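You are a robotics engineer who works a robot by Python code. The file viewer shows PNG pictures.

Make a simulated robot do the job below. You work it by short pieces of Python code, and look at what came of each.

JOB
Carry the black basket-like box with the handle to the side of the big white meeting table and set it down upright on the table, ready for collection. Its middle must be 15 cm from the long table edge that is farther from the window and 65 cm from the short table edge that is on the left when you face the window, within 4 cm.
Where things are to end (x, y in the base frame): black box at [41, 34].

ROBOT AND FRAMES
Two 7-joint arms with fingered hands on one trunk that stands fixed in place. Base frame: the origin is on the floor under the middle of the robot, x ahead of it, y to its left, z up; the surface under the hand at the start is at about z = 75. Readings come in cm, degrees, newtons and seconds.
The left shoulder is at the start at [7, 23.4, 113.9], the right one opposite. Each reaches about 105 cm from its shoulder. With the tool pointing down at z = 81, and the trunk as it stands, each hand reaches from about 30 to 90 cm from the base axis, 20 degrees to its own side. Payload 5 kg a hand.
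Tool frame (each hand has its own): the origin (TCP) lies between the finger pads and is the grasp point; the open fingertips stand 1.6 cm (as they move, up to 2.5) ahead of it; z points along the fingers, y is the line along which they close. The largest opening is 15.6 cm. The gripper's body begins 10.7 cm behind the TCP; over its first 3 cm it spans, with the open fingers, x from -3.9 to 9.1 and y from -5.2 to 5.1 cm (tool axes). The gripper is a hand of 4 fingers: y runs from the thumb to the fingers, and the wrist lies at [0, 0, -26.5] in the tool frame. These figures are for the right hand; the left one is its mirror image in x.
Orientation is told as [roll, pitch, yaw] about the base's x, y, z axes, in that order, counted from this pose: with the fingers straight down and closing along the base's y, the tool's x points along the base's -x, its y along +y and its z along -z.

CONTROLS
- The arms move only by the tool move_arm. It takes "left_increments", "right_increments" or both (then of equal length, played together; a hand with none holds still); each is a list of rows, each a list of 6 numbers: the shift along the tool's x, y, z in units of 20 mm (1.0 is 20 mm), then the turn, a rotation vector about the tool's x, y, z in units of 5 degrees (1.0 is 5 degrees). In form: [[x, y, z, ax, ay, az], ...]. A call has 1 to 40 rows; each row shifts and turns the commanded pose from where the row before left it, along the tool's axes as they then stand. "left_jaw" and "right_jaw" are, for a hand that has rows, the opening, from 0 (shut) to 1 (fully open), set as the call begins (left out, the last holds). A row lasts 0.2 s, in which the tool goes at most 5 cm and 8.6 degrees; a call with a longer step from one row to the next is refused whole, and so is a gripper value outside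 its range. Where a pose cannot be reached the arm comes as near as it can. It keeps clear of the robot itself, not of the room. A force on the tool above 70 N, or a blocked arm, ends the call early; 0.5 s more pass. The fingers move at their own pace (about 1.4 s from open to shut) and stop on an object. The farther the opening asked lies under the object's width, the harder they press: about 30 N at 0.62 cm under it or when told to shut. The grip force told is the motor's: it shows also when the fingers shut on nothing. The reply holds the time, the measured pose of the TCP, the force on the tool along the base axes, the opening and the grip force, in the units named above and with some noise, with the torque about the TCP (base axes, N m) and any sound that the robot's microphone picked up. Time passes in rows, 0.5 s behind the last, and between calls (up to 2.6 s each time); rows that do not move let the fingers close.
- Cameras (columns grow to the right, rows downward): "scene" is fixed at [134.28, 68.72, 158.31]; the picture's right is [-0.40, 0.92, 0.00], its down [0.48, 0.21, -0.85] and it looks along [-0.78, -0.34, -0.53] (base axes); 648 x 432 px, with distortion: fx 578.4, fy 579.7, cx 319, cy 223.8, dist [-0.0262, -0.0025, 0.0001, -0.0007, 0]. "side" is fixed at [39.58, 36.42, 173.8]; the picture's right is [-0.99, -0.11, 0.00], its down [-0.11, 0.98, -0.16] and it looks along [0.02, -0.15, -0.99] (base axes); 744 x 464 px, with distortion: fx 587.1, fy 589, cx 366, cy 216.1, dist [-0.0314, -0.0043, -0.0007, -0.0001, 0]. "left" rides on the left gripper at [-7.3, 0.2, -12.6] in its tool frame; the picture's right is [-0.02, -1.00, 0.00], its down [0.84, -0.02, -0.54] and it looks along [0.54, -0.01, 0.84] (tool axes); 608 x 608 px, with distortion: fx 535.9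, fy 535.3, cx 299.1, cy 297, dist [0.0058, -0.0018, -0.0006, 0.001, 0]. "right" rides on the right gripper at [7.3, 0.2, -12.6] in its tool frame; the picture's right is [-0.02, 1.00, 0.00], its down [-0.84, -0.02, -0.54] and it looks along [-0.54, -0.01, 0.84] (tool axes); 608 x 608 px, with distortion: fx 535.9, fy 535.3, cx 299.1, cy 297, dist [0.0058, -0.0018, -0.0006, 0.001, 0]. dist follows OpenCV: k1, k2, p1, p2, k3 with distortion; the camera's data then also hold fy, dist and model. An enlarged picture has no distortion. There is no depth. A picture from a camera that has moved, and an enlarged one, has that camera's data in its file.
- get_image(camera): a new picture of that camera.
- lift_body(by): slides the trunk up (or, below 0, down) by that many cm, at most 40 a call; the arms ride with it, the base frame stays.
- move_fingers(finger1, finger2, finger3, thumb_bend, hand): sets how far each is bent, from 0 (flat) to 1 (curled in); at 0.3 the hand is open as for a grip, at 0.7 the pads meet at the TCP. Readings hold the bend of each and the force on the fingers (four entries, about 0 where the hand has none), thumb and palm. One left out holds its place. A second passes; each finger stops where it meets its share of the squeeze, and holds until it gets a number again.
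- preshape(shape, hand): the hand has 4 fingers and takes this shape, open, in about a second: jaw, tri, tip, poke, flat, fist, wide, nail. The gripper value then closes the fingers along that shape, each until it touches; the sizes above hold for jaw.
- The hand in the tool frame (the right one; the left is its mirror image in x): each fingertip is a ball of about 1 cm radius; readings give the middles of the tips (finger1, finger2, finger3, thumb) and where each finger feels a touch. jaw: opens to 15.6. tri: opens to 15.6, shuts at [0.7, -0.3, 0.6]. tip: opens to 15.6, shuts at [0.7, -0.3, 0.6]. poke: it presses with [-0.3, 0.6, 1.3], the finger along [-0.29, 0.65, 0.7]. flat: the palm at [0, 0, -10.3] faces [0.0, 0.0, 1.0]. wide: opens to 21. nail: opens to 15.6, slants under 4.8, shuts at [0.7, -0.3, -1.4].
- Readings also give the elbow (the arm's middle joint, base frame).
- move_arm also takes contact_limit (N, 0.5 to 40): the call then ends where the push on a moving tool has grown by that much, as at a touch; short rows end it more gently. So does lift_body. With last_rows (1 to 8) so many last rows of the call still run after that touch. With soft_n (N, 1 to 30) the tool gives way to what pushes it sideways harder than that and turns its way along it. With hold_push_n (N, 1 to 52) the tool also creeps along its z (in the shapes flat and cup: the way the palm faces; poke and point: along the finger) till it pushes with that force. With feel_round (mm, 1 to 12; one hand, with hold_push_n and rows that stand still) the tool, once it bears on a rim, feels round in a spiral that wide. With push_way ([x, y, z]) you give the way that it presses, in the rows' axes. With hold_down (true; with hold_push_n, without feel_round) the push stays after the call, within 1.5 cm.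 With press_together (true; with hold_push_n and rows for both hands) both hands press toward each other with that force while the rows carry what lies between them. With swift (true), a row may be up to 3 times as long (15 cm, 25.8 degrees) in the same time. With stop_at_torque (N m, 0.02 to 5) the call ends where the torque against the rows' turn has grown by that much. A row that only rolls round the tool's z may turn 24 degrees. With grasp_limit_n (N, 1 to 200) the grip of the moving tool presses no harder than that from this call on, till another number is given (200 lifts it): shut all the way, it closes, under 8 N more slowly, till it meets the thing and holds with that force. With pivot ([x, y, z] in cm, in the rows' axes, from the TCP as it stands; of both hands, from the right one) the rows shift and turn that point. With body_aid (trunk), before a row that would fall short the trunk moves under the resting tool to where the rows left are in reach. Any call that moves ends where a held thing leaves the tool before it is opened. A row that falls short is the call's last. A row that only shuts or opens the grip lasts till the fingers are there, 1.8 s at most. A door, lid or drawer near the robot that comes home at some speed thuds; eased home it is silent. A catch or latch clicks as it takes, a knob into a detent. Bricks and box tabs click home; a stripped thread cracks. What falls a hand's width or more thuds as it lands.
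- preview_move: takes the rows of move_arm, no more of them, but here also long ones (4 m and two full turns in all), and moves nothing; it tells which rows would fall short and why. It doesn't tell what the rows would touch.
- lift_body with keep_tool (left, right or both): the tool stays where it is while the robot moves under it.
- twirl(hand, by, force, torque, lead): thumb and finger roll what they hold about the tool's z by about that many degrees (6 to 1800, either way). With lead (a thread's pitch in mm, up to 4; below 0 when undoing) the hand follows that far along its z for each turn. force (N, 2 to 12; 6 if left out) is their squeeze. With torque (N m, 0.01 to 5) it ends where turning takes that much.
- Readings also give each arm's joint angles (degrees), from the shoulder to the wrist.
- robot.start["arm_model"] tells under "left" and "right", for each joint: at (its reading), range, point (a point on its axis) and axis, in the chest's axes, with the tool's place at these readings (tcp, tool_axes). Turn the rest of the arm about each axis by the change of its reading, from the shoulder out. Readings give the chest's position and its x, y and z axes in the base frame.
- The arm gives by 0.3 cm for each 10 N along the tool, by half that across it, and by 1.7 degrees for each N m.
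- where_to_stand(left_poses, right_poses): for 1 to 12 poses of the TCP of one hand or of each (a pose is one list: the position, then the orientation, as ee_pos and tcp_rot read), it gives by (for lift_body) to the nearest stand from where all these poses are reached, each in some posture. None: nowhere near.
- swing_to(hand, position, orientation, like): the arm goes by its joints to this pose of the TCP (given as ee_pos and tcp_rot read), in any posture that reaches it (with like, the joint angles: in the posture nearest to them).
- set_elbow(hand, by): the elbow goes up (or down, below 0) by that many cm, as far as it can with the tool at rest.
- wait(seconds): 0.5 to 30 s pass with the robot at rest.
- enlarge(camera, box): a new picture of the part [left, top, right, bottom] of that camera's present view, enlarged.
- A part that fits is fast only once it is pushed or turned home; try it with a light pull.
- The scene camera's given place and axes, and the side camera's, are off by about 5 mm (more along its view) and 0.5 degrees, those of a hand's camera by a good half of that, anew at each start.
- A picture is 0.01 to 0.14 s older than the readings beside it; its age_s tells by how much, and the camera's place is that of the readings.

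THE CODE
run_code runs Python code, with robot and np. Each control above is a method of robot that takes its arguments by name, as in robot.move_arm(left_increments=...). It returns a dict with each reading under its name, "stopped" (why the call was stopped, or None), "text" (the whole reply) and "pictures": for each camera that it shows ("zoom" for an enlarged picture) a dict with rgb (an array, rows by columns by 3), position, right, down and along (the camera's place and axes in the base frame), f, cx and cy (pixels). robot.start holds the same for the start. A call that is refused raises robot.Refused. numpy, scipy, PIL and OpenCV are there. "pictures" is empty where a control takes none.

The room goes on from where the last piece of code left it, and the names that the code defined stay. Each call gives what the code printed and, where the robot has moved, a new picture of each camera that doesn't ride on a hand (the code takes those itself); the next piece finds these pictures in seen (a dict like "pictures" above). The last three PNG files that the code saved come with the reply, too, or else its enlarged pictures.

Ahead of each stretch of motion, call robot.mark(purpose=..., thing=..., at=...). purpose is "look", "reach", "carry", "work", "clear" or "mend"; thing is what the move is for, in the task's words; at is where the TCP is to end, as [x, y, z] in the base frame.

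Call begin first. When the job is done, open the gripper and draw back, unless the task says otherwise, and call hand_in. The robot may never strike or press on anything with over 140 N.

Request:
begin()

```text
The code runs in /workdir/runs/start0.
time: 0.0
left_ee_pos: [43.36, 61.93, 100.68]
left_tcp_rot: [0.0, 0.0, 0.0]
left_contact_force: [0.1, -1.2, 0.4]
left_wrist_torque: [0.03, 0.03, 0.0]
left_opening: 15.58
left_gripper_force: 0.1
left_shape: jaw
left_bend: [0.3, 0.3, 0.3, 0.3]
left_finger forces: [0.1, 0.0, 0.1, 0.0, 0.0, 0.0]
left_fingertips: [[-2.23, 8.75, 0.6], [2.23, 8.9, 0.61], [2.18, -8.83, 0.62], [-2.2, -8.85, 0.61]]
left_joint angles: [-44.8, 76.2, 68.9, 111.4, 89.1, -115.2, 99.4]
left_elbow: [3.94, 58.08, 109.18]
right_ee_pos: [60.93, 9.42, 106.5]
right_tcp_rot: [0.0, 0.0, 0.0]
right_contact_force: [0.1, 0.0, -0.4]
right_wrist_torque: [0.03, 0.02, 0.0]
right_opening: 15.6
right_gripper_force: 0.1
right_shape: jaw
right_bend: [0.3, 0.3, 0.3, 0.3]
right_finger forces: [0.0, 0.0, 0.1, 0.1, 0.0, 0.0]
right_fingertips: [[2.17, 8.68, 0.64], [-2.24, 8.7, 0.64], [-2.15, -8.71, 0.58], [2.2, -8.62, 0.58]]
right_joint angles: [89.7, 8.3, -64.7, 85.4, 87.5, -115.2, -13.5]
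right_elbow: [41.92, -25.41, 115.19]
trunk travel left (down, up): [-52.5, 41.5]
chest position: [0.06, -0.0, 113.83]
chest axes: [[1.0, 0.0002, -0.0001], [-0.0002, 1.0, -0.0003], [0.0001, 0.0003, 1.0]]
at 0 s; pictures: scene, side
```

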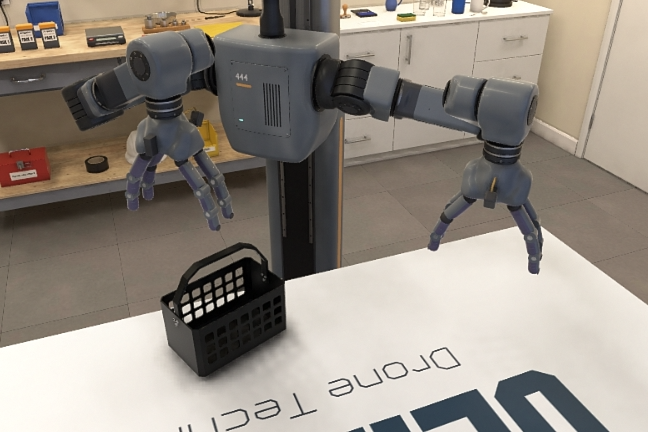

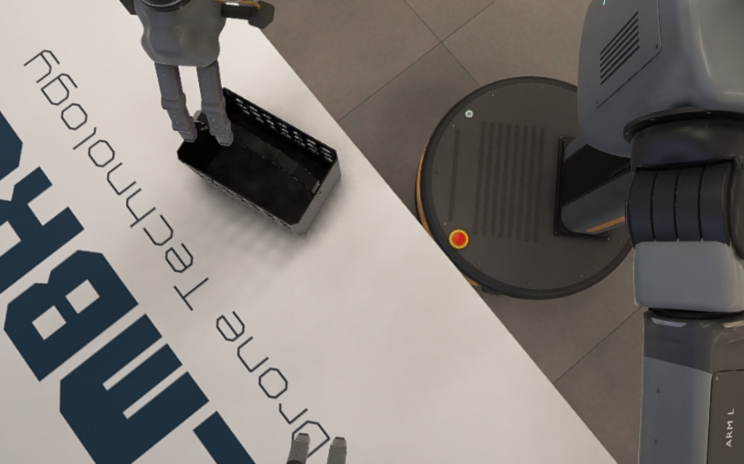

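```python
from PIL import Image
import cv2
print(robot.start.keys())
for k,v in robot.start['pictures'].items():
    print(k,{a:(b if a!='rgb' else b.shape) for a,b in v.items()})
print(robot.start['arm_model'])
P={}
r=robot.enlarge(camera='scene',box=[140,225,320,390]); P['sz']=r['pictures']['zoom']; Image.fromarray(P['sz']['rgb']).save('sz.png')
r=robot.enlarge(camera='side',box=[160,70,360,250]); P['tz']=r['pictures']['zoom']; Image.fromarray(P['tz']['rgb']).save('tz.png')
r=robot.get_image(camera='right'); P['r0']=r['pictures']['right']; Image.fromarray(P['r0']['rgb']).save('r0.png')
for k,v in P.items():
    print(k,{a:(b if a!='rgb' else b.shape) for a,b in v.items()})
```

```text
dict_keys(['stopped', 'text', 'time', 'left_ee_pos', 'left_tcp_rot', 'left_contact_force', 'left_wrist_torque', 'left_opening', 'left_gripper_force', 'left_shape', 'left_bend', 'left_finger forces', 'left_fingertips', 'left_joint angles', 'left_elbow', 'right_ee_pos', 'right_tcp_rot', 'right_contact_force', 'right_wrist_torque', 'right_opening', 'right_gripper_force', 'right_shape', 'right_bend', 'right_finger forces', 'right_fingertips', 'right_joint angles', 'right_elbow', 'trunk travel left (down, up)', 'chest position', 'chest axes', 'pictures', 'arm_model'])
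scene {'position': array([134.28,  68.72, 158.31]), 'right': array([-0.4027,  0.9153,  0.    ]), 'down': array([ 0.4835,  0.2127, -0.8491]), 'along': array([-0.7772, -0.3419, -0.5282]), 'f': 578.4, 'cx': 319.0, 'cy': 223.8, 'fy': 579.7, 'dist': array([-0.0262, -0.0025,  0.0001, -0.0007,  0.    ]), 'model': 'radial', 'age_s': 0.107, 'rgb': (432, 648, 3)}
right {'position': array([ 53.67,   9.67, 119.01]), 'right': array([2.330e-02, 9.997e-01, 2.000e-04]), 'down': array([ 0.8385, -0.0196,  0.5446]), 'along': array([ 0.5444, -0.0126, -0.8388]), 'f': 535.9, 'cx': 299.1, 'cy': 297.0, 'fy': 535.3, 'dist': array([ 0.0058, -0.0018, -0.0006,  0.001 ,  0.    ]), 'model': 'radial', 'age_s': 0.049, 'rgb': (608, 608, 3)}
left {'position': array([ 50.74,  62.08, 113.17]), 'right': array([ 2.470e-02, -9.997e-01, -2.000e-04]), 'down': array([-0.8378, -0.0208,  0.5455]), 'along': array([-0.5455, -0.0133, -0.8381]), 'f': 535.9, 'cx': 299.1, 'cy': 297.0, 'fy': 535.3, 'dist': array([ 0.0058, -0.0018, -0.0006,  0.001 ,  0.    ]), 'model': 'radial', 'age_s': 0.024, 'rgb': (608, 608, 3)}
side {'position': array([ 39.58,  36.42, 173.8 ]), 'right': array([-0.9935, -0.114 ,  0.    ]), 'down': array([-0.1126,  0.9813, -0.156 ]), 'along': array([ 0.0178, -0.155 , -0.9878]), 'f': 587.1, 'cx': 366.0, 'cy': 216.1, 'fy': 589.0, 'dist': array([-0.0314, -0.0043, -0.0007, -0.0001,  0.    ]), 'model': 'radial', 'age_s': 0.099, 'rgb': (464, 744, 3)}
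{'left': {'at': [-44.76, 76.23, 68.93, 111.44, 89.1, -115.17, 99.44], 'range': [[-66.0, 170.0], [-23.0, 147.0], [-147.0, 147.0], [2.0, 144.0], [-164.0, 164.0], [-115.0, 115.0], [-172.0, 172.0]], 'point': [[6.98, 15.67, 0.01], [6.98, 23.33, 0.02], [5.22, 33.57, -1.76], [4.03, 58.19, -4.63], [16.66, 59.42, 1.07], [43.43, 61.84, 13.29], [43.43, 61.84, 7.79]], 'axis': [[0.0, -1.0, -0.0003], [0.7102, 0.0002, -0.704], [0.1675, -0.9713, 0.1687], [0.4169, -0.0853, -0.905], [-0.8928, 0.1484, -0.4253], [-0.1641, -0.9865, 0.0001], [0.0, 0.0001, 1.0]], 'slides': [False, False, False, False, False, False, False], 'tcp': [43.43, 61.84, -13.17], 'tool_axes': [[-1.0, 0.0, 0.0], [0.0, 1.0, -0.0001], [0.0, -0.0001, -1.0]]}, 'right': {'at': [89.67, 8.27, -64.67, 85.38, 87.46, -115.17, -13.54], 'range': [[-66.0, 170.0], [-23.0, 147.0], [-147.0, 147.0], [2.0, 144.0], [-164.0, 164.0], [-115.0, 115.0], [-172.0, 172.0]], 'point': [[6.98, -15.73, 0.0], [6.98, -23.39, 0.0], [17.42, -24.9, -0.06], [42.19, -25.51, 1.21], [48.26, -14.31, 6.83], [60.93, 9.38, 19.06], [60.94, 9.39, 13.56]], 'axis': [[0.0, -1.0, -0.0003], [-0.0056, 0.0003, -1.0], [0.9896, -0.1438, -0.0056], [-0.0564, -0.4236, 0.9041], [0.2116, 0.8799, 0.4255], [0.9723, -0.2339, 0.0002], [0.0002, 0.0002, -1.0]], 'slides': [False, False, False, False, False, False, False], 'tcp': [60.94, 9.39, -7.4], 'tool_axes': [[-1.0, -0.0002, -0.0002], [-0.0002, 1.0, 0.0002], [0.0002, 0.0002, -1.0]]}}
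sz {'position': array([134.28,  68.72, 158.31]), 'right': array([-0.4027,  0.9153,  0.    ]), 'down': array([ 0.4835,  0.2127, -0.8491]), 'along': array([-0.7772, -0.3419, -0.5282]), 'f': 1526.2, 'cx': 559.7, 'cy': -3.2, 'age_s': 0.107, 'rgb': (436, 648, 3)}
tz {'position': array([ 39.58,  36.42, 173.8 ]), 'right': array([-0.9935, -0.114 ,  0.    ]), 'down': array([-0.1126,  0.9813, -0.156 ]), 'along': array([ 0.0178, -0.155 , -0.9878]), 'f': 1503.4, 'cx': 644.8, 'cy': 374.7, 'age_s': 0.099, 'rgb': (462, 744, 3)}
r0 {'position': array([ 53.67,   9.67, 119.01]), 'right': array([2.330e-02, 9.997e-01, 2.000e-04]), 'down': array([ 0.8385, -0.0196,  0.5446]), 'along': array([ 0.5444, -0.0126, -0.8388]), 'f': 535.9, 'cx': 299.1, 'cy': 297.0, 'fy': 535.3, 'dist': array([ 0.0058, -0.0018, -0.0006,  0.001 ,  0.    ]), 'model': 'radial', 'age_s': 0.049, 'rgb': (608, 608, 3)}
at 0 s; pictures: sz.png, tz.png, r0.png
```

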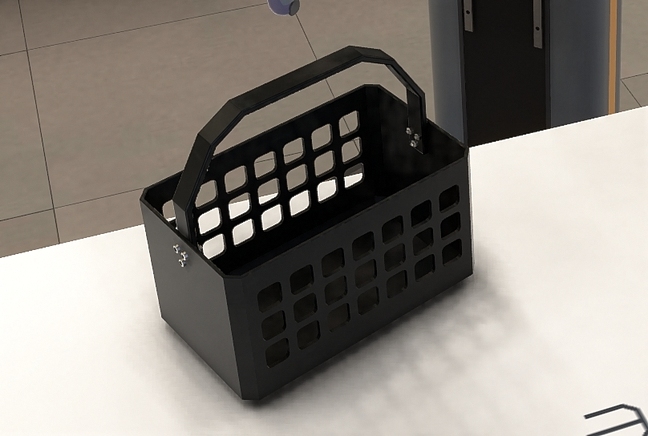

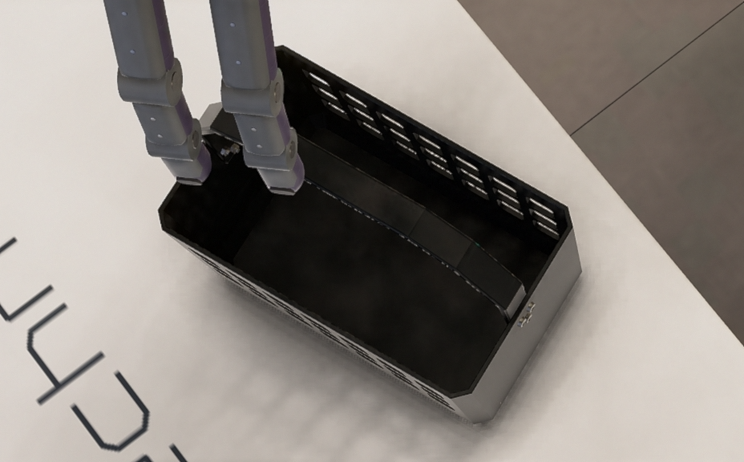

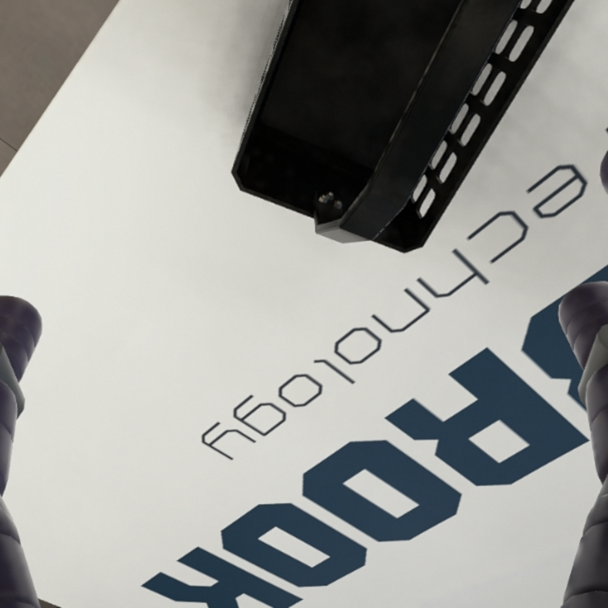

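```python
S=robot.start['pictures']
def ray(c,u,v):
    fy=c.get('fy',c['f'])
    if 'dist' in c:
        K=np.array([[c['f'],0,c['cx']],[0,fy,c['cy']],[0,0,1]])
        x,y=cv2.undistortPoints(np.array([[[u,v]]],float),K,np.array(c['dist'],float))[0,0]
    else:
        x,y=(u-c['cx'])/c['f'],(v-c['cy'])/fy
    d=x*np.array(c['right'])+y*np.array(c['down'])+np.array(c['along'])
    return np.array(c['position']),d/np.linalg.norm(d)
def onz(c,u,v,z):
    o,d=ray(c,u,v); return o+d*(z-o[2])/d[2]
def tri(*obs):
    A=np.zeros((3,3));b=np.zeros(3);rs=[]
    for c,u,v in obs:
        o,d=ray(c,u,v);M=np.eye(3)-np.outer(d,d);A+=M;b+=M@o;rs.append((o,M))
    p=np.linalg.solve(A,b)
    return p,[round(float(np.linalg.norm(M@(p-o))),2) for o,M in rs]
def proj(c,p):
    q=np.array(p,float)-c['position']
    x,y,z=q@c['right'],q@c['down'],q@c['along']
    x/=z;y/=z
    if 'dist' in c:
        k1,k2,p1,p2,k3=c['dist'];r2=x*x+y*y;s=1+k1*r2+k2*r2*r2
        x,y=x*s+2*p1*x*y+p2*(r2+2*x*x),y*s+p1*(r2+2*y*y)+2*p2*x*y
    return np.array([c['cx']+c['f']*x,c['cy']+c.get('fy',c['f'])*y])
np.set_printoptions(precision=2,suppress=True)
sz,tz,r0=P['sz'],P['tz'],P['r0']
# rim corners
print('A near-scene corner',tri((sz,232,277),(tz,162,220),(r0,413,250)))
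print('B',tri((sz,142,195),(tz,279,46),(r0,235,181)))
print('C',tri((sz,368,85),(tz,569,216)))
print('D',tri((sz,468,152),(tz,462,396)))
# edges
for u,v in [(0,347),(160,311),(286,281),(420,251),(540,225),(600,268),(647,305)]:
    print('scene',u,v,onz(S['scene'],u,v,75))
for u,v in [(262,32),(338,123),(480,292),(616,462)]:
    print('side',u,v,onz(S['side'],u,v,75))
r=robot.get_image(camera='left'); P['l0']=r['pictures']['left']; Image.fromarray(P['l0']['rgb']).save('l0.png')
def up(c,name,s=2,g=0.5):
    im=(255*(c['rgb']/255.)**g).astype(np.uint8)
    Image.fromarray(cv2.resize(im,None,fx=s,fy=s,interpolation=cv2.INTER_CUBIC)).save(name)
up(sz,'sz2.png');up(tz,'tz2.png')
```

```text
A near-scene corner (array([71.04, 16.72, 86.66]), [0.36, 0.2, 0.29])
B (array([65.92,  5.06, 86.16]), [0.18, 0.23, 0.24])
C (array([46.87, 13.36, 86.1 ]), [0.23, 0.23])
D (array([51.77, 24.97, 86.3 ]), [0.22, 0.22])
scene 0 347 [ 81.54 -25.75  75.  ]
scene 160 311 [58.94 -2.62 75.  ]
scene 286 281 [38.11 17.93 75.  ]
scene 420 251 [13.31 43.51 75.  ]
scene 540 225 [-12.04  70.28  75.  ]
scene 600 268 [ 2.7  85.92 75.  ]
scene 647 305 [13.54 96.07 75.  ]
side 262 32 [ 63.76 -10.14  75.  ]
side 338 123 [48.1   5.16 75.  ]
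side 480 292 [20.95 31.48 75.  ]
side 616 462 [-3.4  56.21 75.  ]
at 0 s; pictures: l0.png, sz2.png, tz2.png
```

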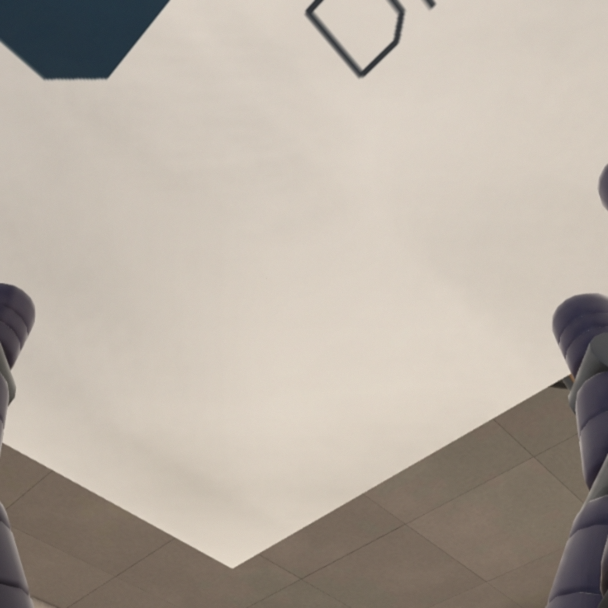

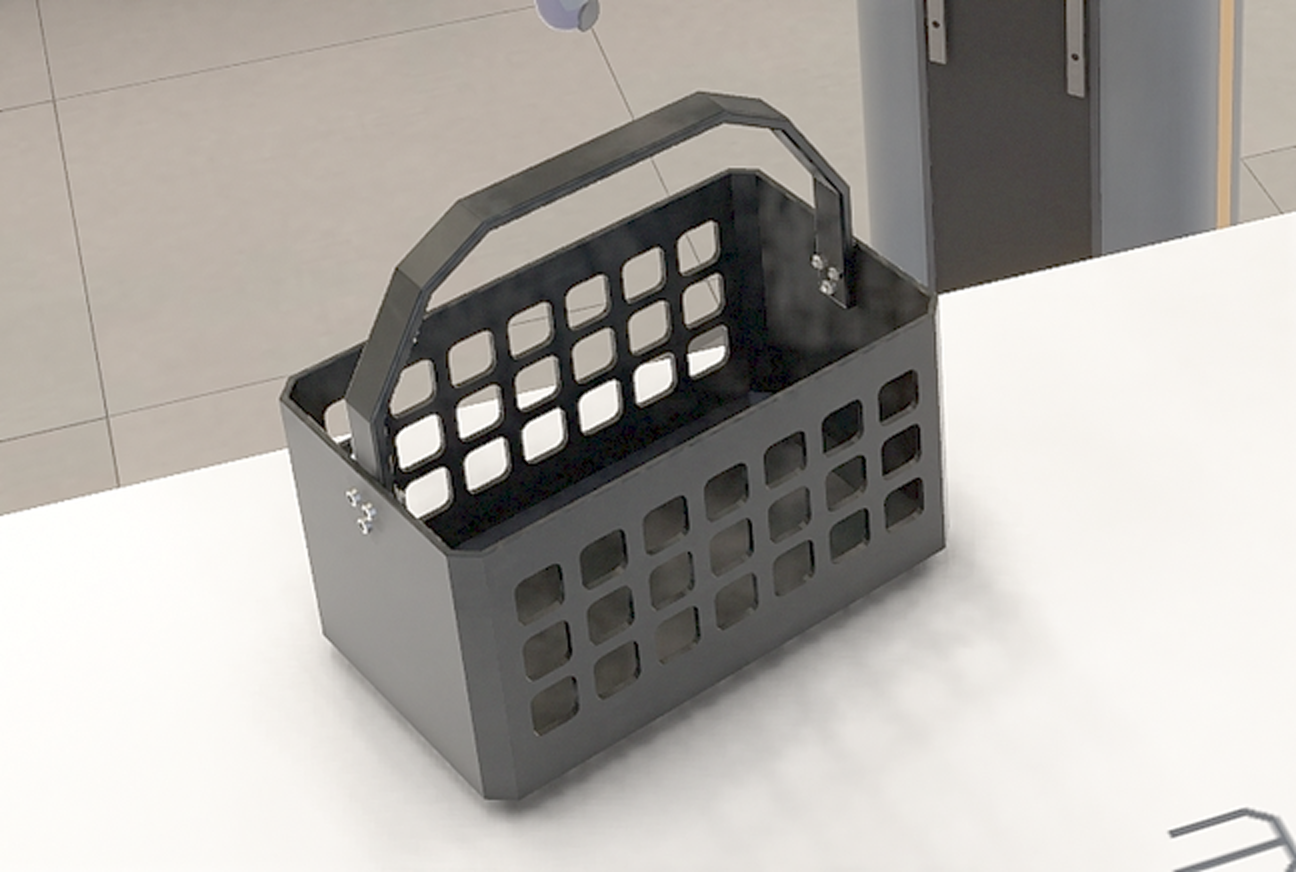

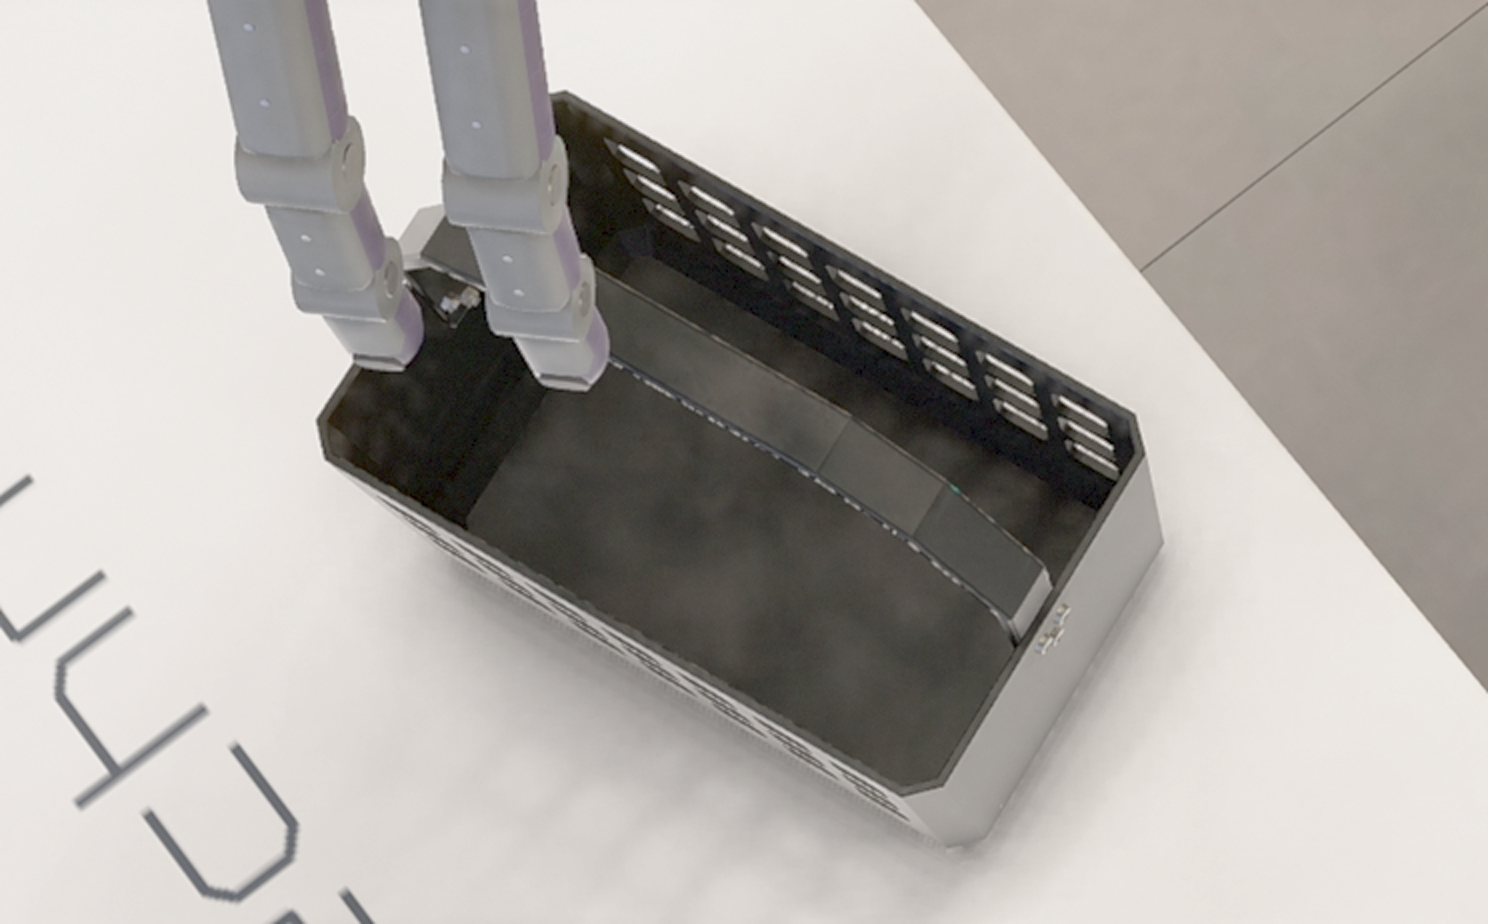

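```python
def h(u,v): return ((u-0.5)/2,(v-0.5)/2)
a=tri((sz,*h(699,93)),(tz,*h(851,415)));print(a)
b=tri((sz,*h(724,111)),(tz,*h(818,472)));print(b)
print(tri((sz,*h(762,100)),(tz,*h(947,485))))
print(tri((sz,*h(785,120)),(tz,*h(914,535))))
zt=(a[0][2]+b[0][2])/2
print('other end',onz(sz,*h(462,199),zt),onz(sz,*h(492,219),zt))
print('bottom D',tri((sz,*h(944,547)),(tz,*h(950,848))))
for u,v in [(484,797),(520,797),(323,637),(944,547)]: print('bottom',onz(sz,*h(u,v),75))
# rim from side cam
rim=np.array([onz(tz,*h(u,v),86.3) for u,v in [(318,421),(326,458),(903,796),(944,784),(1143,453),(1135,413),(565,92)]]);print(rim)
l0=P['l0']
for u,v in [(4,444),(232,568),(400,473),(568,376)]: print('left',onz(l0,u,v,75))
for u,v in [(0,177),(125,0)]: print('right',onz(r0,u,v,75))
print('corner',tri((l0,232,568),(S['scene'],538,225)))
up(r0,'r02.png')
```

```text
(array([53.85, 16.25, 95.  ]), [0.06, 0.06])
(array([54.55, 17.83, 95.03]), [0.16, 0.16])
(array([51.27, 17.44, 93.41]), [0.13, 0.13])
(array([52.01, 18.89, 93.34]), [0.17, 0.17])
other end [63.12 11.95 95.02] [63.7  13.59 95.02]
bottom D (array([52.32, 25.18, 74.48]), [0.24, 0.24])
bottom [71.52 15.88 75.  ]
bottom [71.   17.08 75.  ]
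bottom [67.09  5.56 75.  ]
bottom [52.87 25.22 75.  ]
[[71.25 16.1  86.3 ]
 [70.82 17.19 86.3 ]
 [52.3  25.35 86.3 ]
 [51.15 24.86 86.3 ]
 [46.56 14.26 86.3 ]
 [46.94 13.06 86.3 ]
 [65.46  5.02 86.3 ]]
left [ 6.96 91.57 75.  ]
left [-15.32  68.98  75.  ]
left [ 3.46 50.03 75.  ]
left [17.66 36.06 75.  ]
right [ 69.42 -16.26  75.  ]
right [56.48 -2.92 75.  ]
corner (array([-24.49,  69.92,  68.74]), [0.84, 0.84])
at 0 s; pictures: r02.png
```

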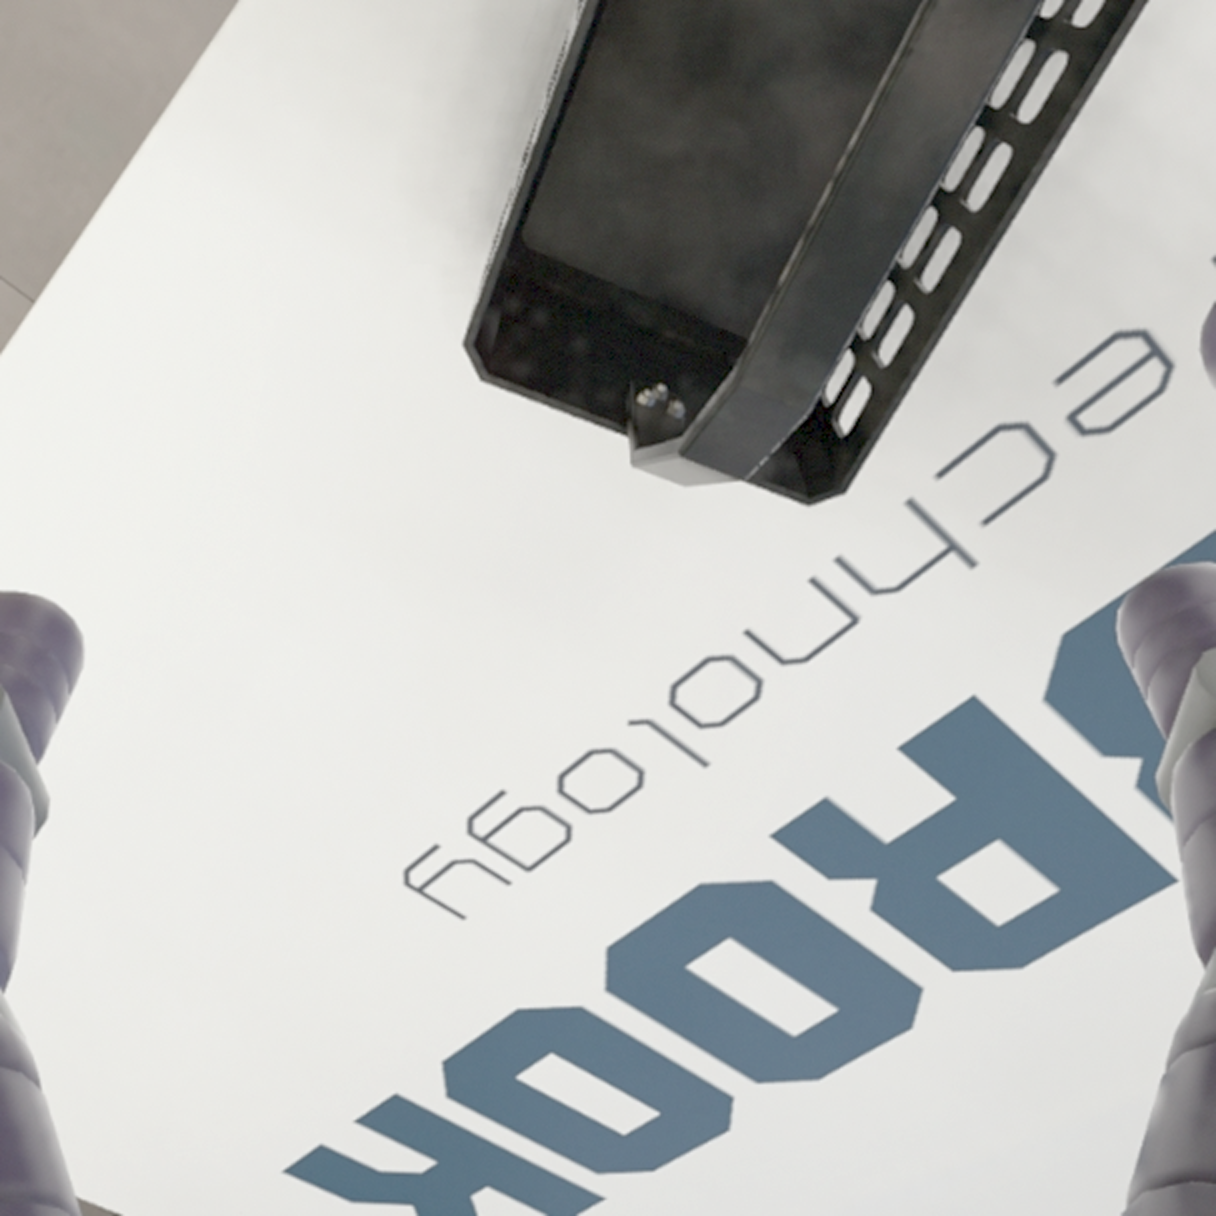

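```python
from scipy.spatial.transform import Rotation as Rot
for u,v in [(911,0),(840,165),(748,338),(1037,10),(937,195),(826,378)]: print(onz(r0,*h(u,v),95))
for u,v in [(466,345),(480,378),(810,505),(846,492)]: print('rim',onz(r0,*h(u,v),86.3))
R0=np.diag([-1.,1,-1])
def Rof(rpy): return Rot.from_euler('xyz',rpy,degrees=True).as_matrix()@R0
def rows_from(p0,r0_,poses):
    rows=[];p=np.array(p0,float);R=Rof(r0_)
    for q,rp in poses:
        Rn=Rof(rp);d=R.T@(np.array(q)-p)/2
        w=Rot.from_matrix(R.T@Rn).as_rotvec(degrees=True)/5
        rows.append([float(x) for x in (*d,*w)]);p=np.array(q,float);R=Rn
    return rows
st=robot.start
G=np.array([58.85,15.0,94.3]);yaw=-23.5;T=np.array([41.2,33.8,94.3])
poses=[(G+[0,0,6],[0,0,yaw]),(G,[0,0,yaw]),(G+[0,0,5],[0,0,yaw]),((G+T)/2+[0,0,6],[0,0,yaw]),(T+[0,0,5],[0,0,yaw]),(T,[0,0,yaw]),(T+[0,0,10],[0,0,yaw])]
print(robot.preview_move(right_increments=rows_from(st['right_ee_pos'],st['right_tcp_rot'],poses))['text'])
```

```text
[55.51 15.74 95.  ]
[58.53 14.66 95.  ]
[62.27 12.92 95.  ]
[55.74 18.24 95.  ]
[59.2 16.8 95. ]
[63.29 14.81 95.  ]
rim [65.4  5.2 86.3]
rim [66.51  5.56 86.3 ]
rim [71.39 16.55 86.3 ]
rim [70.91 17.74 86.3 ]
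every row is in reach
right fingertips at the last pose, as now bent (base frame): [[42.7, 42.6, 103.7], [46.7, 40.9, 103.7], [39.8, 24.9, 103.7], [35.7, 26.7, 103.7]]
at 0 s; pictures: scene, side
```

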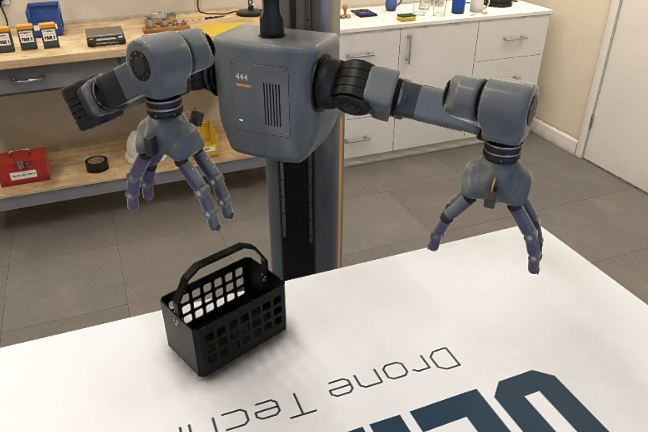

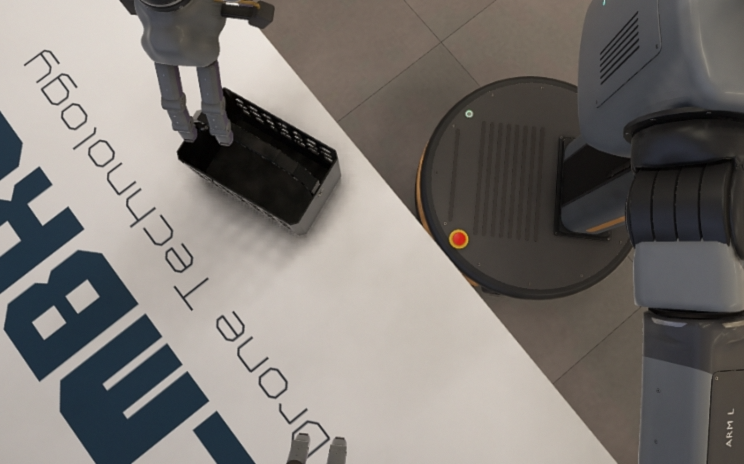

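```python
def bez(pts,t):
    pts=[np.array(p,float) for p in pts]
    while len(pts)>1: pts=[(1-t)*a+t*b for a,b in zip(pts[:-1],pts[1:])]
    return pts[0]
def ss(t): t=min(max(t,0),1); return t*t*(3-2*t)
def brief(r):
    for k in r:
        if k.startswith('right') or k in('stopped','time','left_ee_pos','left_contact_force'): print(k,r[k])
    for l in r['text'].split('\n'):
        if 'sound' in l or 'touch' in l: print('>>',l)
G=np.array([58.95,15.3,94.3])
p0=np.array(st['right_ee_pos'])
N=10
poses=[(bez([p0,G+[0,0,10],G+[0,0,6],G],ss((i+1)/N)),[0,0,yaw*ss((i+1)/7)]) for i in range(N)]
rows=rows_from(p0,st['right_tcp_rot'],poses)
robot.mark(purpose='reach',thing='handle of the black box',at=[float(x) for x in G])
r=robot.move_arm(right_increments=rows,right_jaw=0.42)
print(r['text'])
c=robot.get_image(camera='right')['pictures']['right'];P['r1']=c;up(c,'r1.png',1.5,0.6)
c=robot.enlarge(camera='scene',box=[130,190,330,390])['pictures']['zoom'];P['sz1']=c;up(c,'sz1.png',1.5,0.6)
```

```text
time: 2.4
left_ee_pos: [43.36, 61.96, 100.65]
left_tcp_rot: [-0.1, 0.0, 0.0]
left_contact_force: [0.2, -0.5, 0.1]
left_wrist_torque: [-0.02, -0.01, 0.0]
left_opening: 15.58
left_gripper_force: 0.0
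left_shape: jaw
left_bend: [0.3, 0.3, 0.3, 0.3]
left_finger forces: [0.0, 0.0, 0.0, 0.0, 0.0, 0.0]
left_fingertips: [[-2.23, 8.75, 0.6], [2.23, 8.9, 0.61], [2.18, -8.83, 0.62], [-2.2, -8.85, 0.61]]
left_joint angles: [-44.8, 75.9, 68.4, 111.6, 88.8, -114.7, 99.3]
left_elbow: [3.83, 58.18, 109.57]
right_ee_pos: [58.89, 15.45, 94.33]
right_tcp_rot: [-0.3, 0.2, -23.5]
right_contact_force: [0.0, -0.1, 0.0]
right_wrist_torque: [0.0, -0.02, 0.0]
right_opening: 6.53
right_gripper_force: 0.1
right_shape: jaw
right_bend: [0.53, 0.53, 0.53, 0.53]
right_finger forces: [0.0, 0.1, 0.0, 0.0, 0.1, 0.0]
right_fingertips: [[2.18, 4.26, 0.57], [-2.23, 4.14, 0.64], [-2.22, -4.18, 0.62], [2.2, -4.18, 0.54]]
right_joint angles: [92.7, 7.1, -84.6, 87.5, 92.6, -95.9, 14.3]
right_elbow: [41.99, -24.48, 115.9]
right joints allow a turn about the tool's z of: [160.0, -180.0]
trunk travel left (down, up): [-52.5, 41.5]
chest position: [-0.1, 0.09, 114.46]
chest axes: [[1.0, 0.0, 0.0], [0.0, 1.0, -0.0003], [0.0, 0.0003, 1.0]]
at 2 s; pictures: scene, side, r1.png, sz1.png
```

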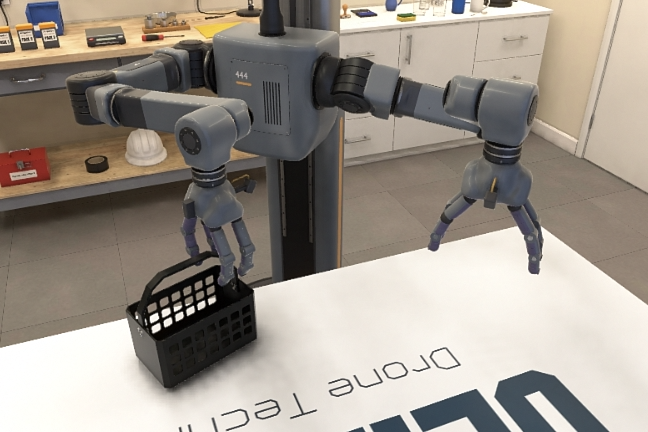

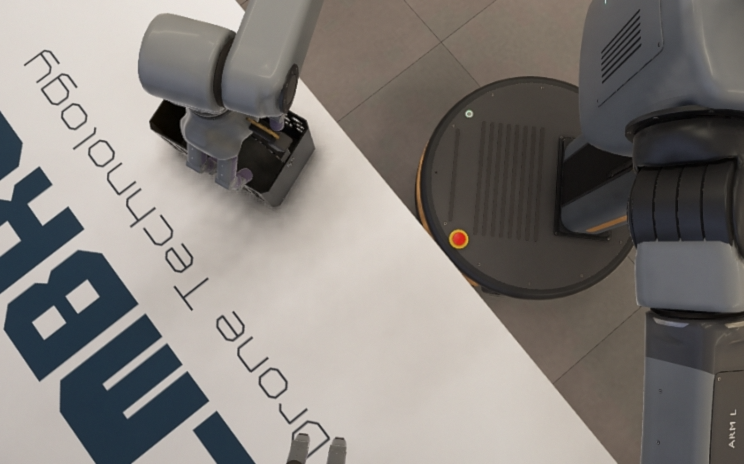

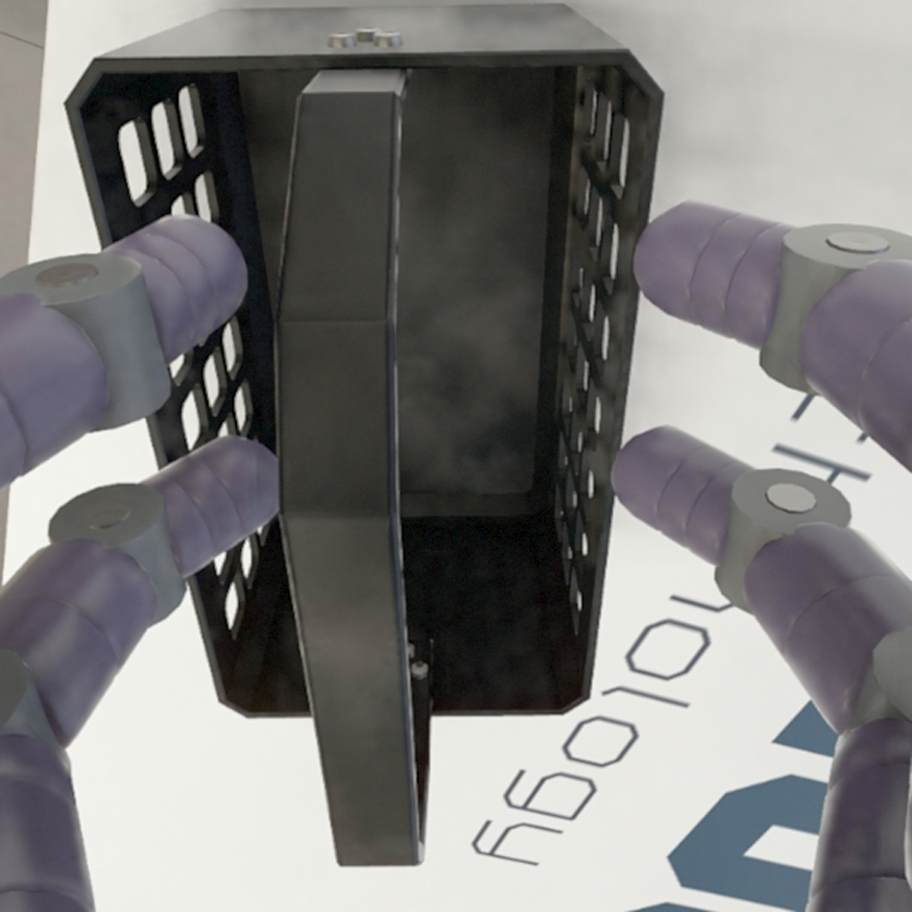

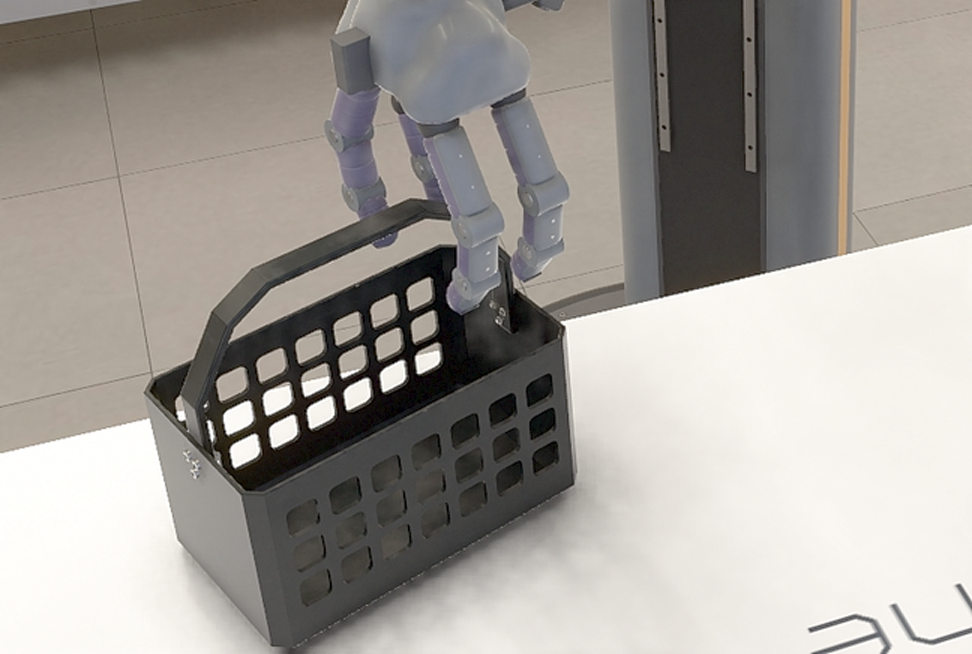

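```python
def g(u,v,s=1.5): return ((u+0.5)/s-0.5,(v+0.5)/s-0.5)
r1,sz1=P['r1'],P['sz1']
print('handle near-end corners',tri((r1,*g(286,515)),(sz1,*g(409,198))),tri((r1,*g(388,515)),(sz1,*g(427,211))))
print('handle far-end corners',tri((r1,*g(337,864)),(sz1,*g(247,270))),tri((r1,*g(418,864)),(sz1,*g(268,284))))
print('rim',tri((r1,*g(219,699)),(sz1,*g(150,375))),tri((r1,*g(562,714)),(sz1,*g(241,492))),tri((r1,*g(663,94)),(sz1,*g(564,336))),tri((r1,*g(66,103)),(sz1,*g(440,245))))
rim1=np.array([onz(r1,*g(u,v),86.5) for u,v in [(66,103),(95,59),(628,50),(663,94),(590,697),(562,714),(248,716),(219,699)]]);print(rim1,rim1.mean(0))
for u,v in [(280,515),(399,515),(337,864),(424,864)]: print(onz(r1,*g(u,v),95.2))
c=robot.get_image(camera='right')['pictures']['right'];P['r2']=c;up(c,'r2.png',1.5,0.6)
print(np.abs(c['rgb'].astype(float)-r1['rgb']).mean())
c=robot.enlarge(camera='side',box=[130,60,340,230])['pictures']['zoom'];P['tz1']=c;up(c,'tz1.png',1.5,0.6)
```

```text
handle near-end corners (array([59.17, 11.9 , 95.3 ]), [0.07, 0.07]) (array([59.92, 13.61, 95.33]), [0.08, 0.08])
handle far-end corners (array([68.95,  7.62, 95.57]), [0.22, 0.22]) (array([69.64,  9.55, 95.67]), [0.23, 0.23])
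rim (array([70.58,  0.38, 86.79]), [0.14, 0.14]) (array([76.64, 11.65, 86.94]), [0.02, 0.02]) (array([57.5 , 21.18, 86.72]), [0.3, 0.3]) (array([51.57,  8.21, 85.73]), [0.01, 0.01])
[[51.6   8.58 86.5 ]
 [51.13  9.81 86.5 ]
 [56.15 21.02 86.5 ]
 [57.39 21.47 86.5 ]
 [76.72 12.78 86.5 ]
 [77.19 11.47 86.5 ]
 [72.23  0.4  86.5 ]
 [70.93 -0.07 86.5 ]] [64.17 10.68 86.5 ]
[59.21 11.67 95.2 ]
[60.13 13.66 95.2 ]
[69.73  6.95 95.2 ]
[70.68  9.02 95.2 ]
6.9503323739035086
at 2 s; pictures: r2.png, tz1.png
```

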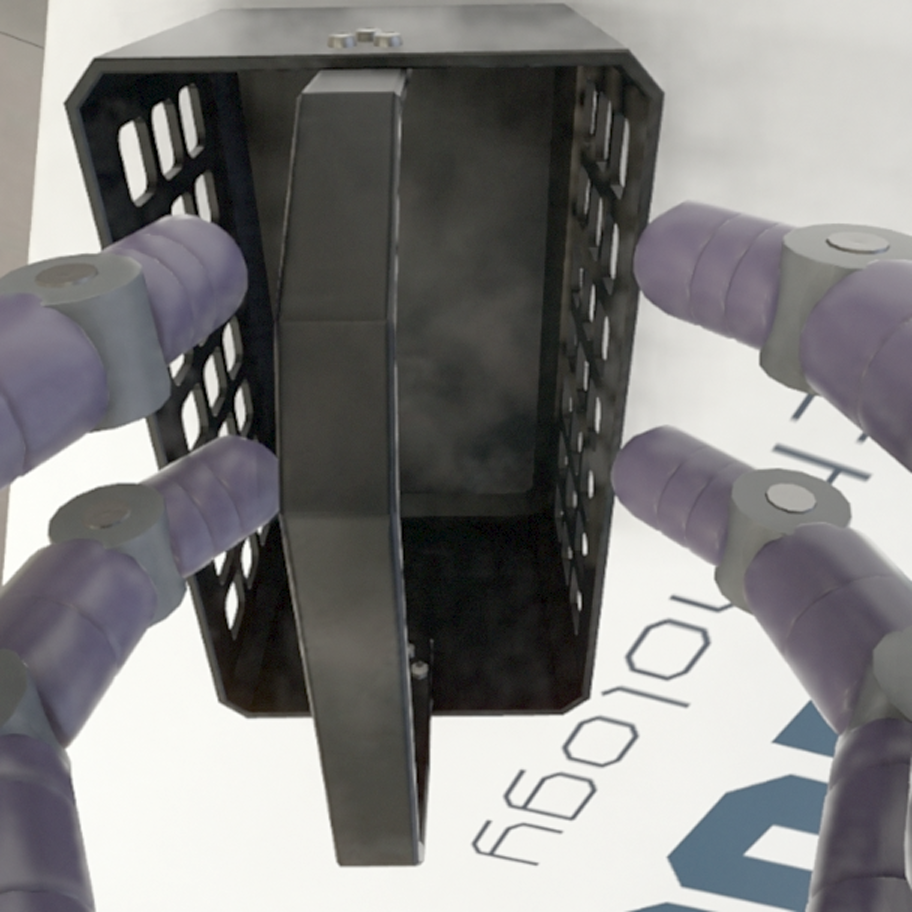

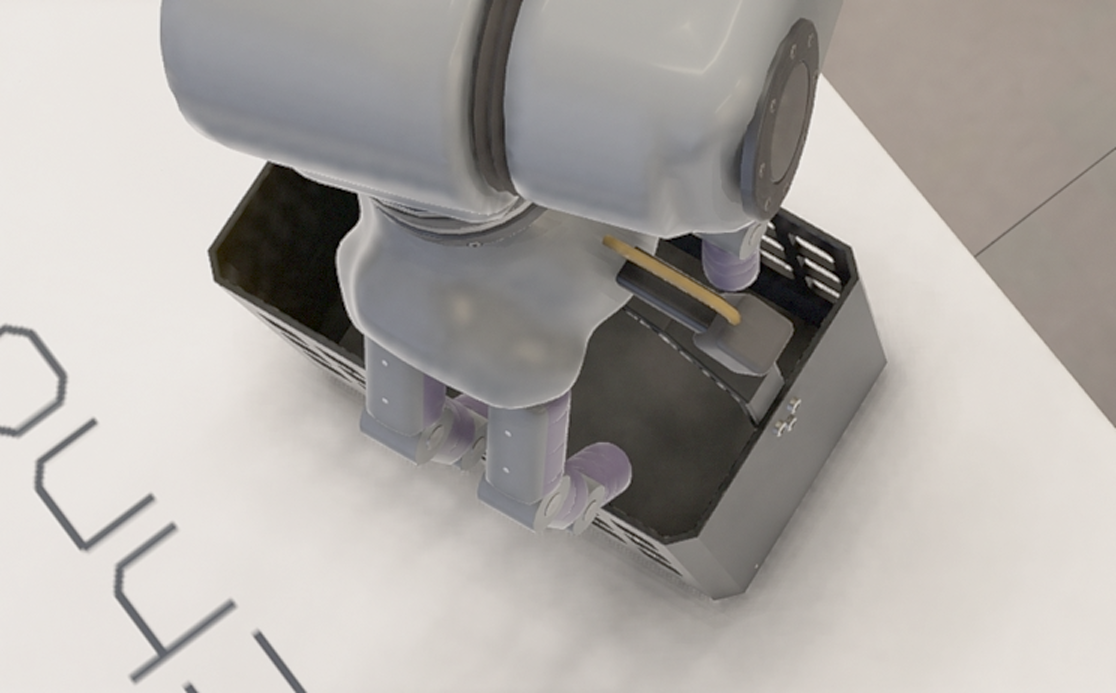

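```python
from scipy.optimize import least_squares
last=r
Rt=Rof(r['right_tcp_rot']);pt=np.array(r['right_ee_pos'])
for f in r['right_fingertips']:
    w=pt+Rt@np.array(f);print(w,(proj(sz1,w)+0.5)*1.5-0.5,(proj(r1,w)+0.5)*1.5-0.5)
tz1=P['tz1']
def adj(c,e):
    c=dict(c);Rm=Rot.from_rotvec(np.radians(e[3:])).as_matrix()
    B=np.array([c['right'],c['down'],c['along']]).T
    c['position']=np.array(c['position'])+B@e[:3];B=B@Rm
    c['right'],c['down'],c['along']=B.T;return c
# box params: L,W,ch,zr,hl,hw,zh,hl2,zh2
def pts(b):
    L,W,ch,zr,hl,hw,zh,hl2,zh2=b;d={}
    for sx,nx in((1,'f'),(-1,'n')):
        for sy,ny in((1,'l'),(-1,'r')):
            d['e'+nx+ny]=[sx*L,sy*(W-ch),zr];d['s'+nx+ny]=[sx*(L-ch),sy*W,zr]
            d['h'+nx+ny]=[sx*hl,sy*hw,zh];d['k'+nx+ny]=[sx*hl2,sy*hw,zh2]
            d['b'+nx+ny]=[sx*(L-ch),sy*W,75.]
    return d
obs=[]
def add(c,cam,k,f,dd):
    for n,(u,v) in dd.items(): obs.append((c,cam,k,n,np.array(f(u,v))))
add(tz,1,0,h,dict(efl=(318,421),sfl=(326,458),snl=(903,796),enl=(944,784),enr=(1143,453),snr=(1135,413),sfr=(565,92),hnr=(851,415),hnl=(818,472),knr=(947,485),knl=(914,535)))
add(sz,0,0,h,dict(hnr=(699,93),hnl=(724,111),hfr=(462,199),hfl=(492,219),efr=(280,399),sfr=(289,376),efl=(447,556),sfl=(484,557),snr=(728,170),enr=(757,170)))
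add(r0,2,0,h,dict(sfr=(466,345),efr=(480,378),efl=(810,505),sfl=(846,492)))
add(r1,2,1,g,dict(snr=(66,103),enr=(95,59),enl=(628,50),snl=(663,94),sfl=(590,697),efl=(562,714),efr=(248,716),sfr=(219,699),hnr=(286,515),hnl=(388,515),knr=(283,321),knl=(386,321)))
add(sz1,0,1,g,dict(hnr=(409,198),hnl=(427,211),hfr=(247,270),hfl=(268,284),efr=(144,391),sfr=(150,375),efl=(241,492),sfl=(266,493)))
add(tz1,1,1,g,dict(efl=(209,250),sfl=(215,280),snl=(667,544),enl=(698,535),enr=(857,279),snr=(851,247)))
edge=[(S['scene'],0,[(0,347),(160,311),(286,281),(420,251)]),(S['side'],1,[(262,32),(338,123),(480,292),(616,462)]),(l0,3,[(232,568),(400,473),(568,376)]),(r0,2,[(0,177),(125,0)])]
def res(x):
    b=x[:9];po=x[9:15].reshape(2,3);E=x[15:39].reshape(4,6);ea,ed,zt=x[39:42];d=pts(b);o=[]
    for c,cam,k,n,uv in obs:
        w=Rot.from_euler('z',po[k,2],degrees=True).apply(d[n])+[po[k,0],po[k,1],0]
        o+=list((proj(adj(c,E[cam]),w)-uv)/1.5)
    for c,cam,l in edge:
        for u,v in l:
            w=onz(adj(c,E[cam]),u,v,zt);o.append((w[0]*np.cos(ea)+w[1]*np.sin(ea)-ed)/0.3)
    for i,s in enumerate([1,1,.55,.55]): o+=list(E[i]/(s*np.array([.4,.4,.7,.4,.4,.4])))
    o.append((zt-75)/0.5)
    return np.array(o)
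x0=np.r_[11,6.7,.9,87,5.1,.9,96,7.9,94,58.9,15.2,-23.5,64.1,10.6,-24,np.zeros(24),np.pi/4,37.8,75]
f=least_squares(res,x0,loss='soft_l1');x=f.x
print('box',x[:9]);print('poses',x[9:15]);print(x[15:39].reshape(4,6));print(np.degrees(x[39]),x[40:]);print(np.sqrt(np.mean(f.fun**2)),np.abs(f.fun).max())
print('sd',np.sqrt(np.diag(np.linalg.inv(f.jac.T@f.jac)))[:15])
```

```text
[58.59 20.22 93.75] [538.21 247.02] [705.7  269.38]
[62.58 18.36 93.66] [474.25 278.44] [666.38 477.89]
[59.26 10.73 93.72] [393.32 215.47] [254.76 487.3 ]
[55.2  12.49 93.82] [455.1  185.78] [213.08 281.94]
box [10.8   6.58  0.87 87.77  5.07  0.84 96.42  7.78 94.79]
poses [ 58.54  15.47 -23.87  63.55  11.2  -24.17]
[[ 0.1  -0.25  0.26  0.49  0.22 -0.13]
 [-0.12  0.08 -0.08  0.01  0.06  0.3 ]
 [ 0.03 -0.03  0.14 -0.2   0.1   0.01]
 [ 0.02  0.03 -0.04 -0.04  0.02 -0.  ]]
45.08651201677089 [37.67 74.88]
0.5254225655216779 3.0873381683466428
sd [0.06 0.04 0.02 0.26 0.05 0.02 0.24 0.08 0.3  0.16 0.16 0.22 0.16 0.18
 0.2 ]
at 2 s; pictures: none, as the robot has not moved
```

```python
X=x.copy()
G=np.array([63.55,11.2,95.85]);yaw=-24.2
cmd=np.array([58.95,15.3,94.3])
p0=np.array(r['right_ee_pos']);rot0=np.array(r['right_tcp_rot'])
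n=np.array([np.sin(np.radians(24.2)),np.cos(np.radians(24.2)),0])
mid=p0+(G-p0)*0.4; mid+= n*((G-mid)@n)*0.7
N=5
poses=[(bez([cmd,mid,G],ss((i+1)/N)),[0,0,-23.5+(yaw+23.5)*ss((i+1)/N)]) for i in range(N)]
rows=rows_from(cmd,[0,0,-23.5],poses)
robot.mark(purpose='mend',thing='handle of the black box, which has shifted',at=[float(v) for v in G])
r=robot.move_arm(right_increments=rows);brief(r)
cmd=G.copy()
c=robot.get_image(camera='right')['pictures']['right'];P['r3']=c;up(c,'r3.png',1.5,0.6)
c=robot.enlarge(camera='scene',box=[110,190,310,400])['pictures']['zoom'];P['sz3']=c;up(c,'sz3.png',1.5,0.6)
```

```text
stopped None
time 3.6
left_ee_pos [43.38, 61.96, 100.64]
left_contact_force [0.6, 0.4, 0.0]
right_ee_pos [63.53, 11.34, 95.78]
right_tcp_rot [-0.1, 0.4, -24.2]
right_contact_force [-0.5, -0.3, 0.0]
right_wrist_torque [0.03, 0.0, 0.03]
right_opening 6.52
right_gripper_force 0.1
right_shape jaw
right_bend [0.53, 0.53, 0.53, 0.53]
right_finger forces [0.0, 0.1, 0.0, 0.0, 0.0, 0.0]
right_fingertips [[2.18, 4.26, 0.57], [-2.23, 4.14, 0.64], [-2.22, -4.18, 0.62], [2.2, -4.18, 0.54]]
right_joint angles [93.1, 9.7, -83.3, 82.9, 92.5, -97.5, 7.7]
right_elbow [42.19, -26.07, 116.88]
right joints allow a turn about the tool's z of [160.0, -180.0]
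at 4 s; pictures: scene, side, r3.png, sz3.png
```

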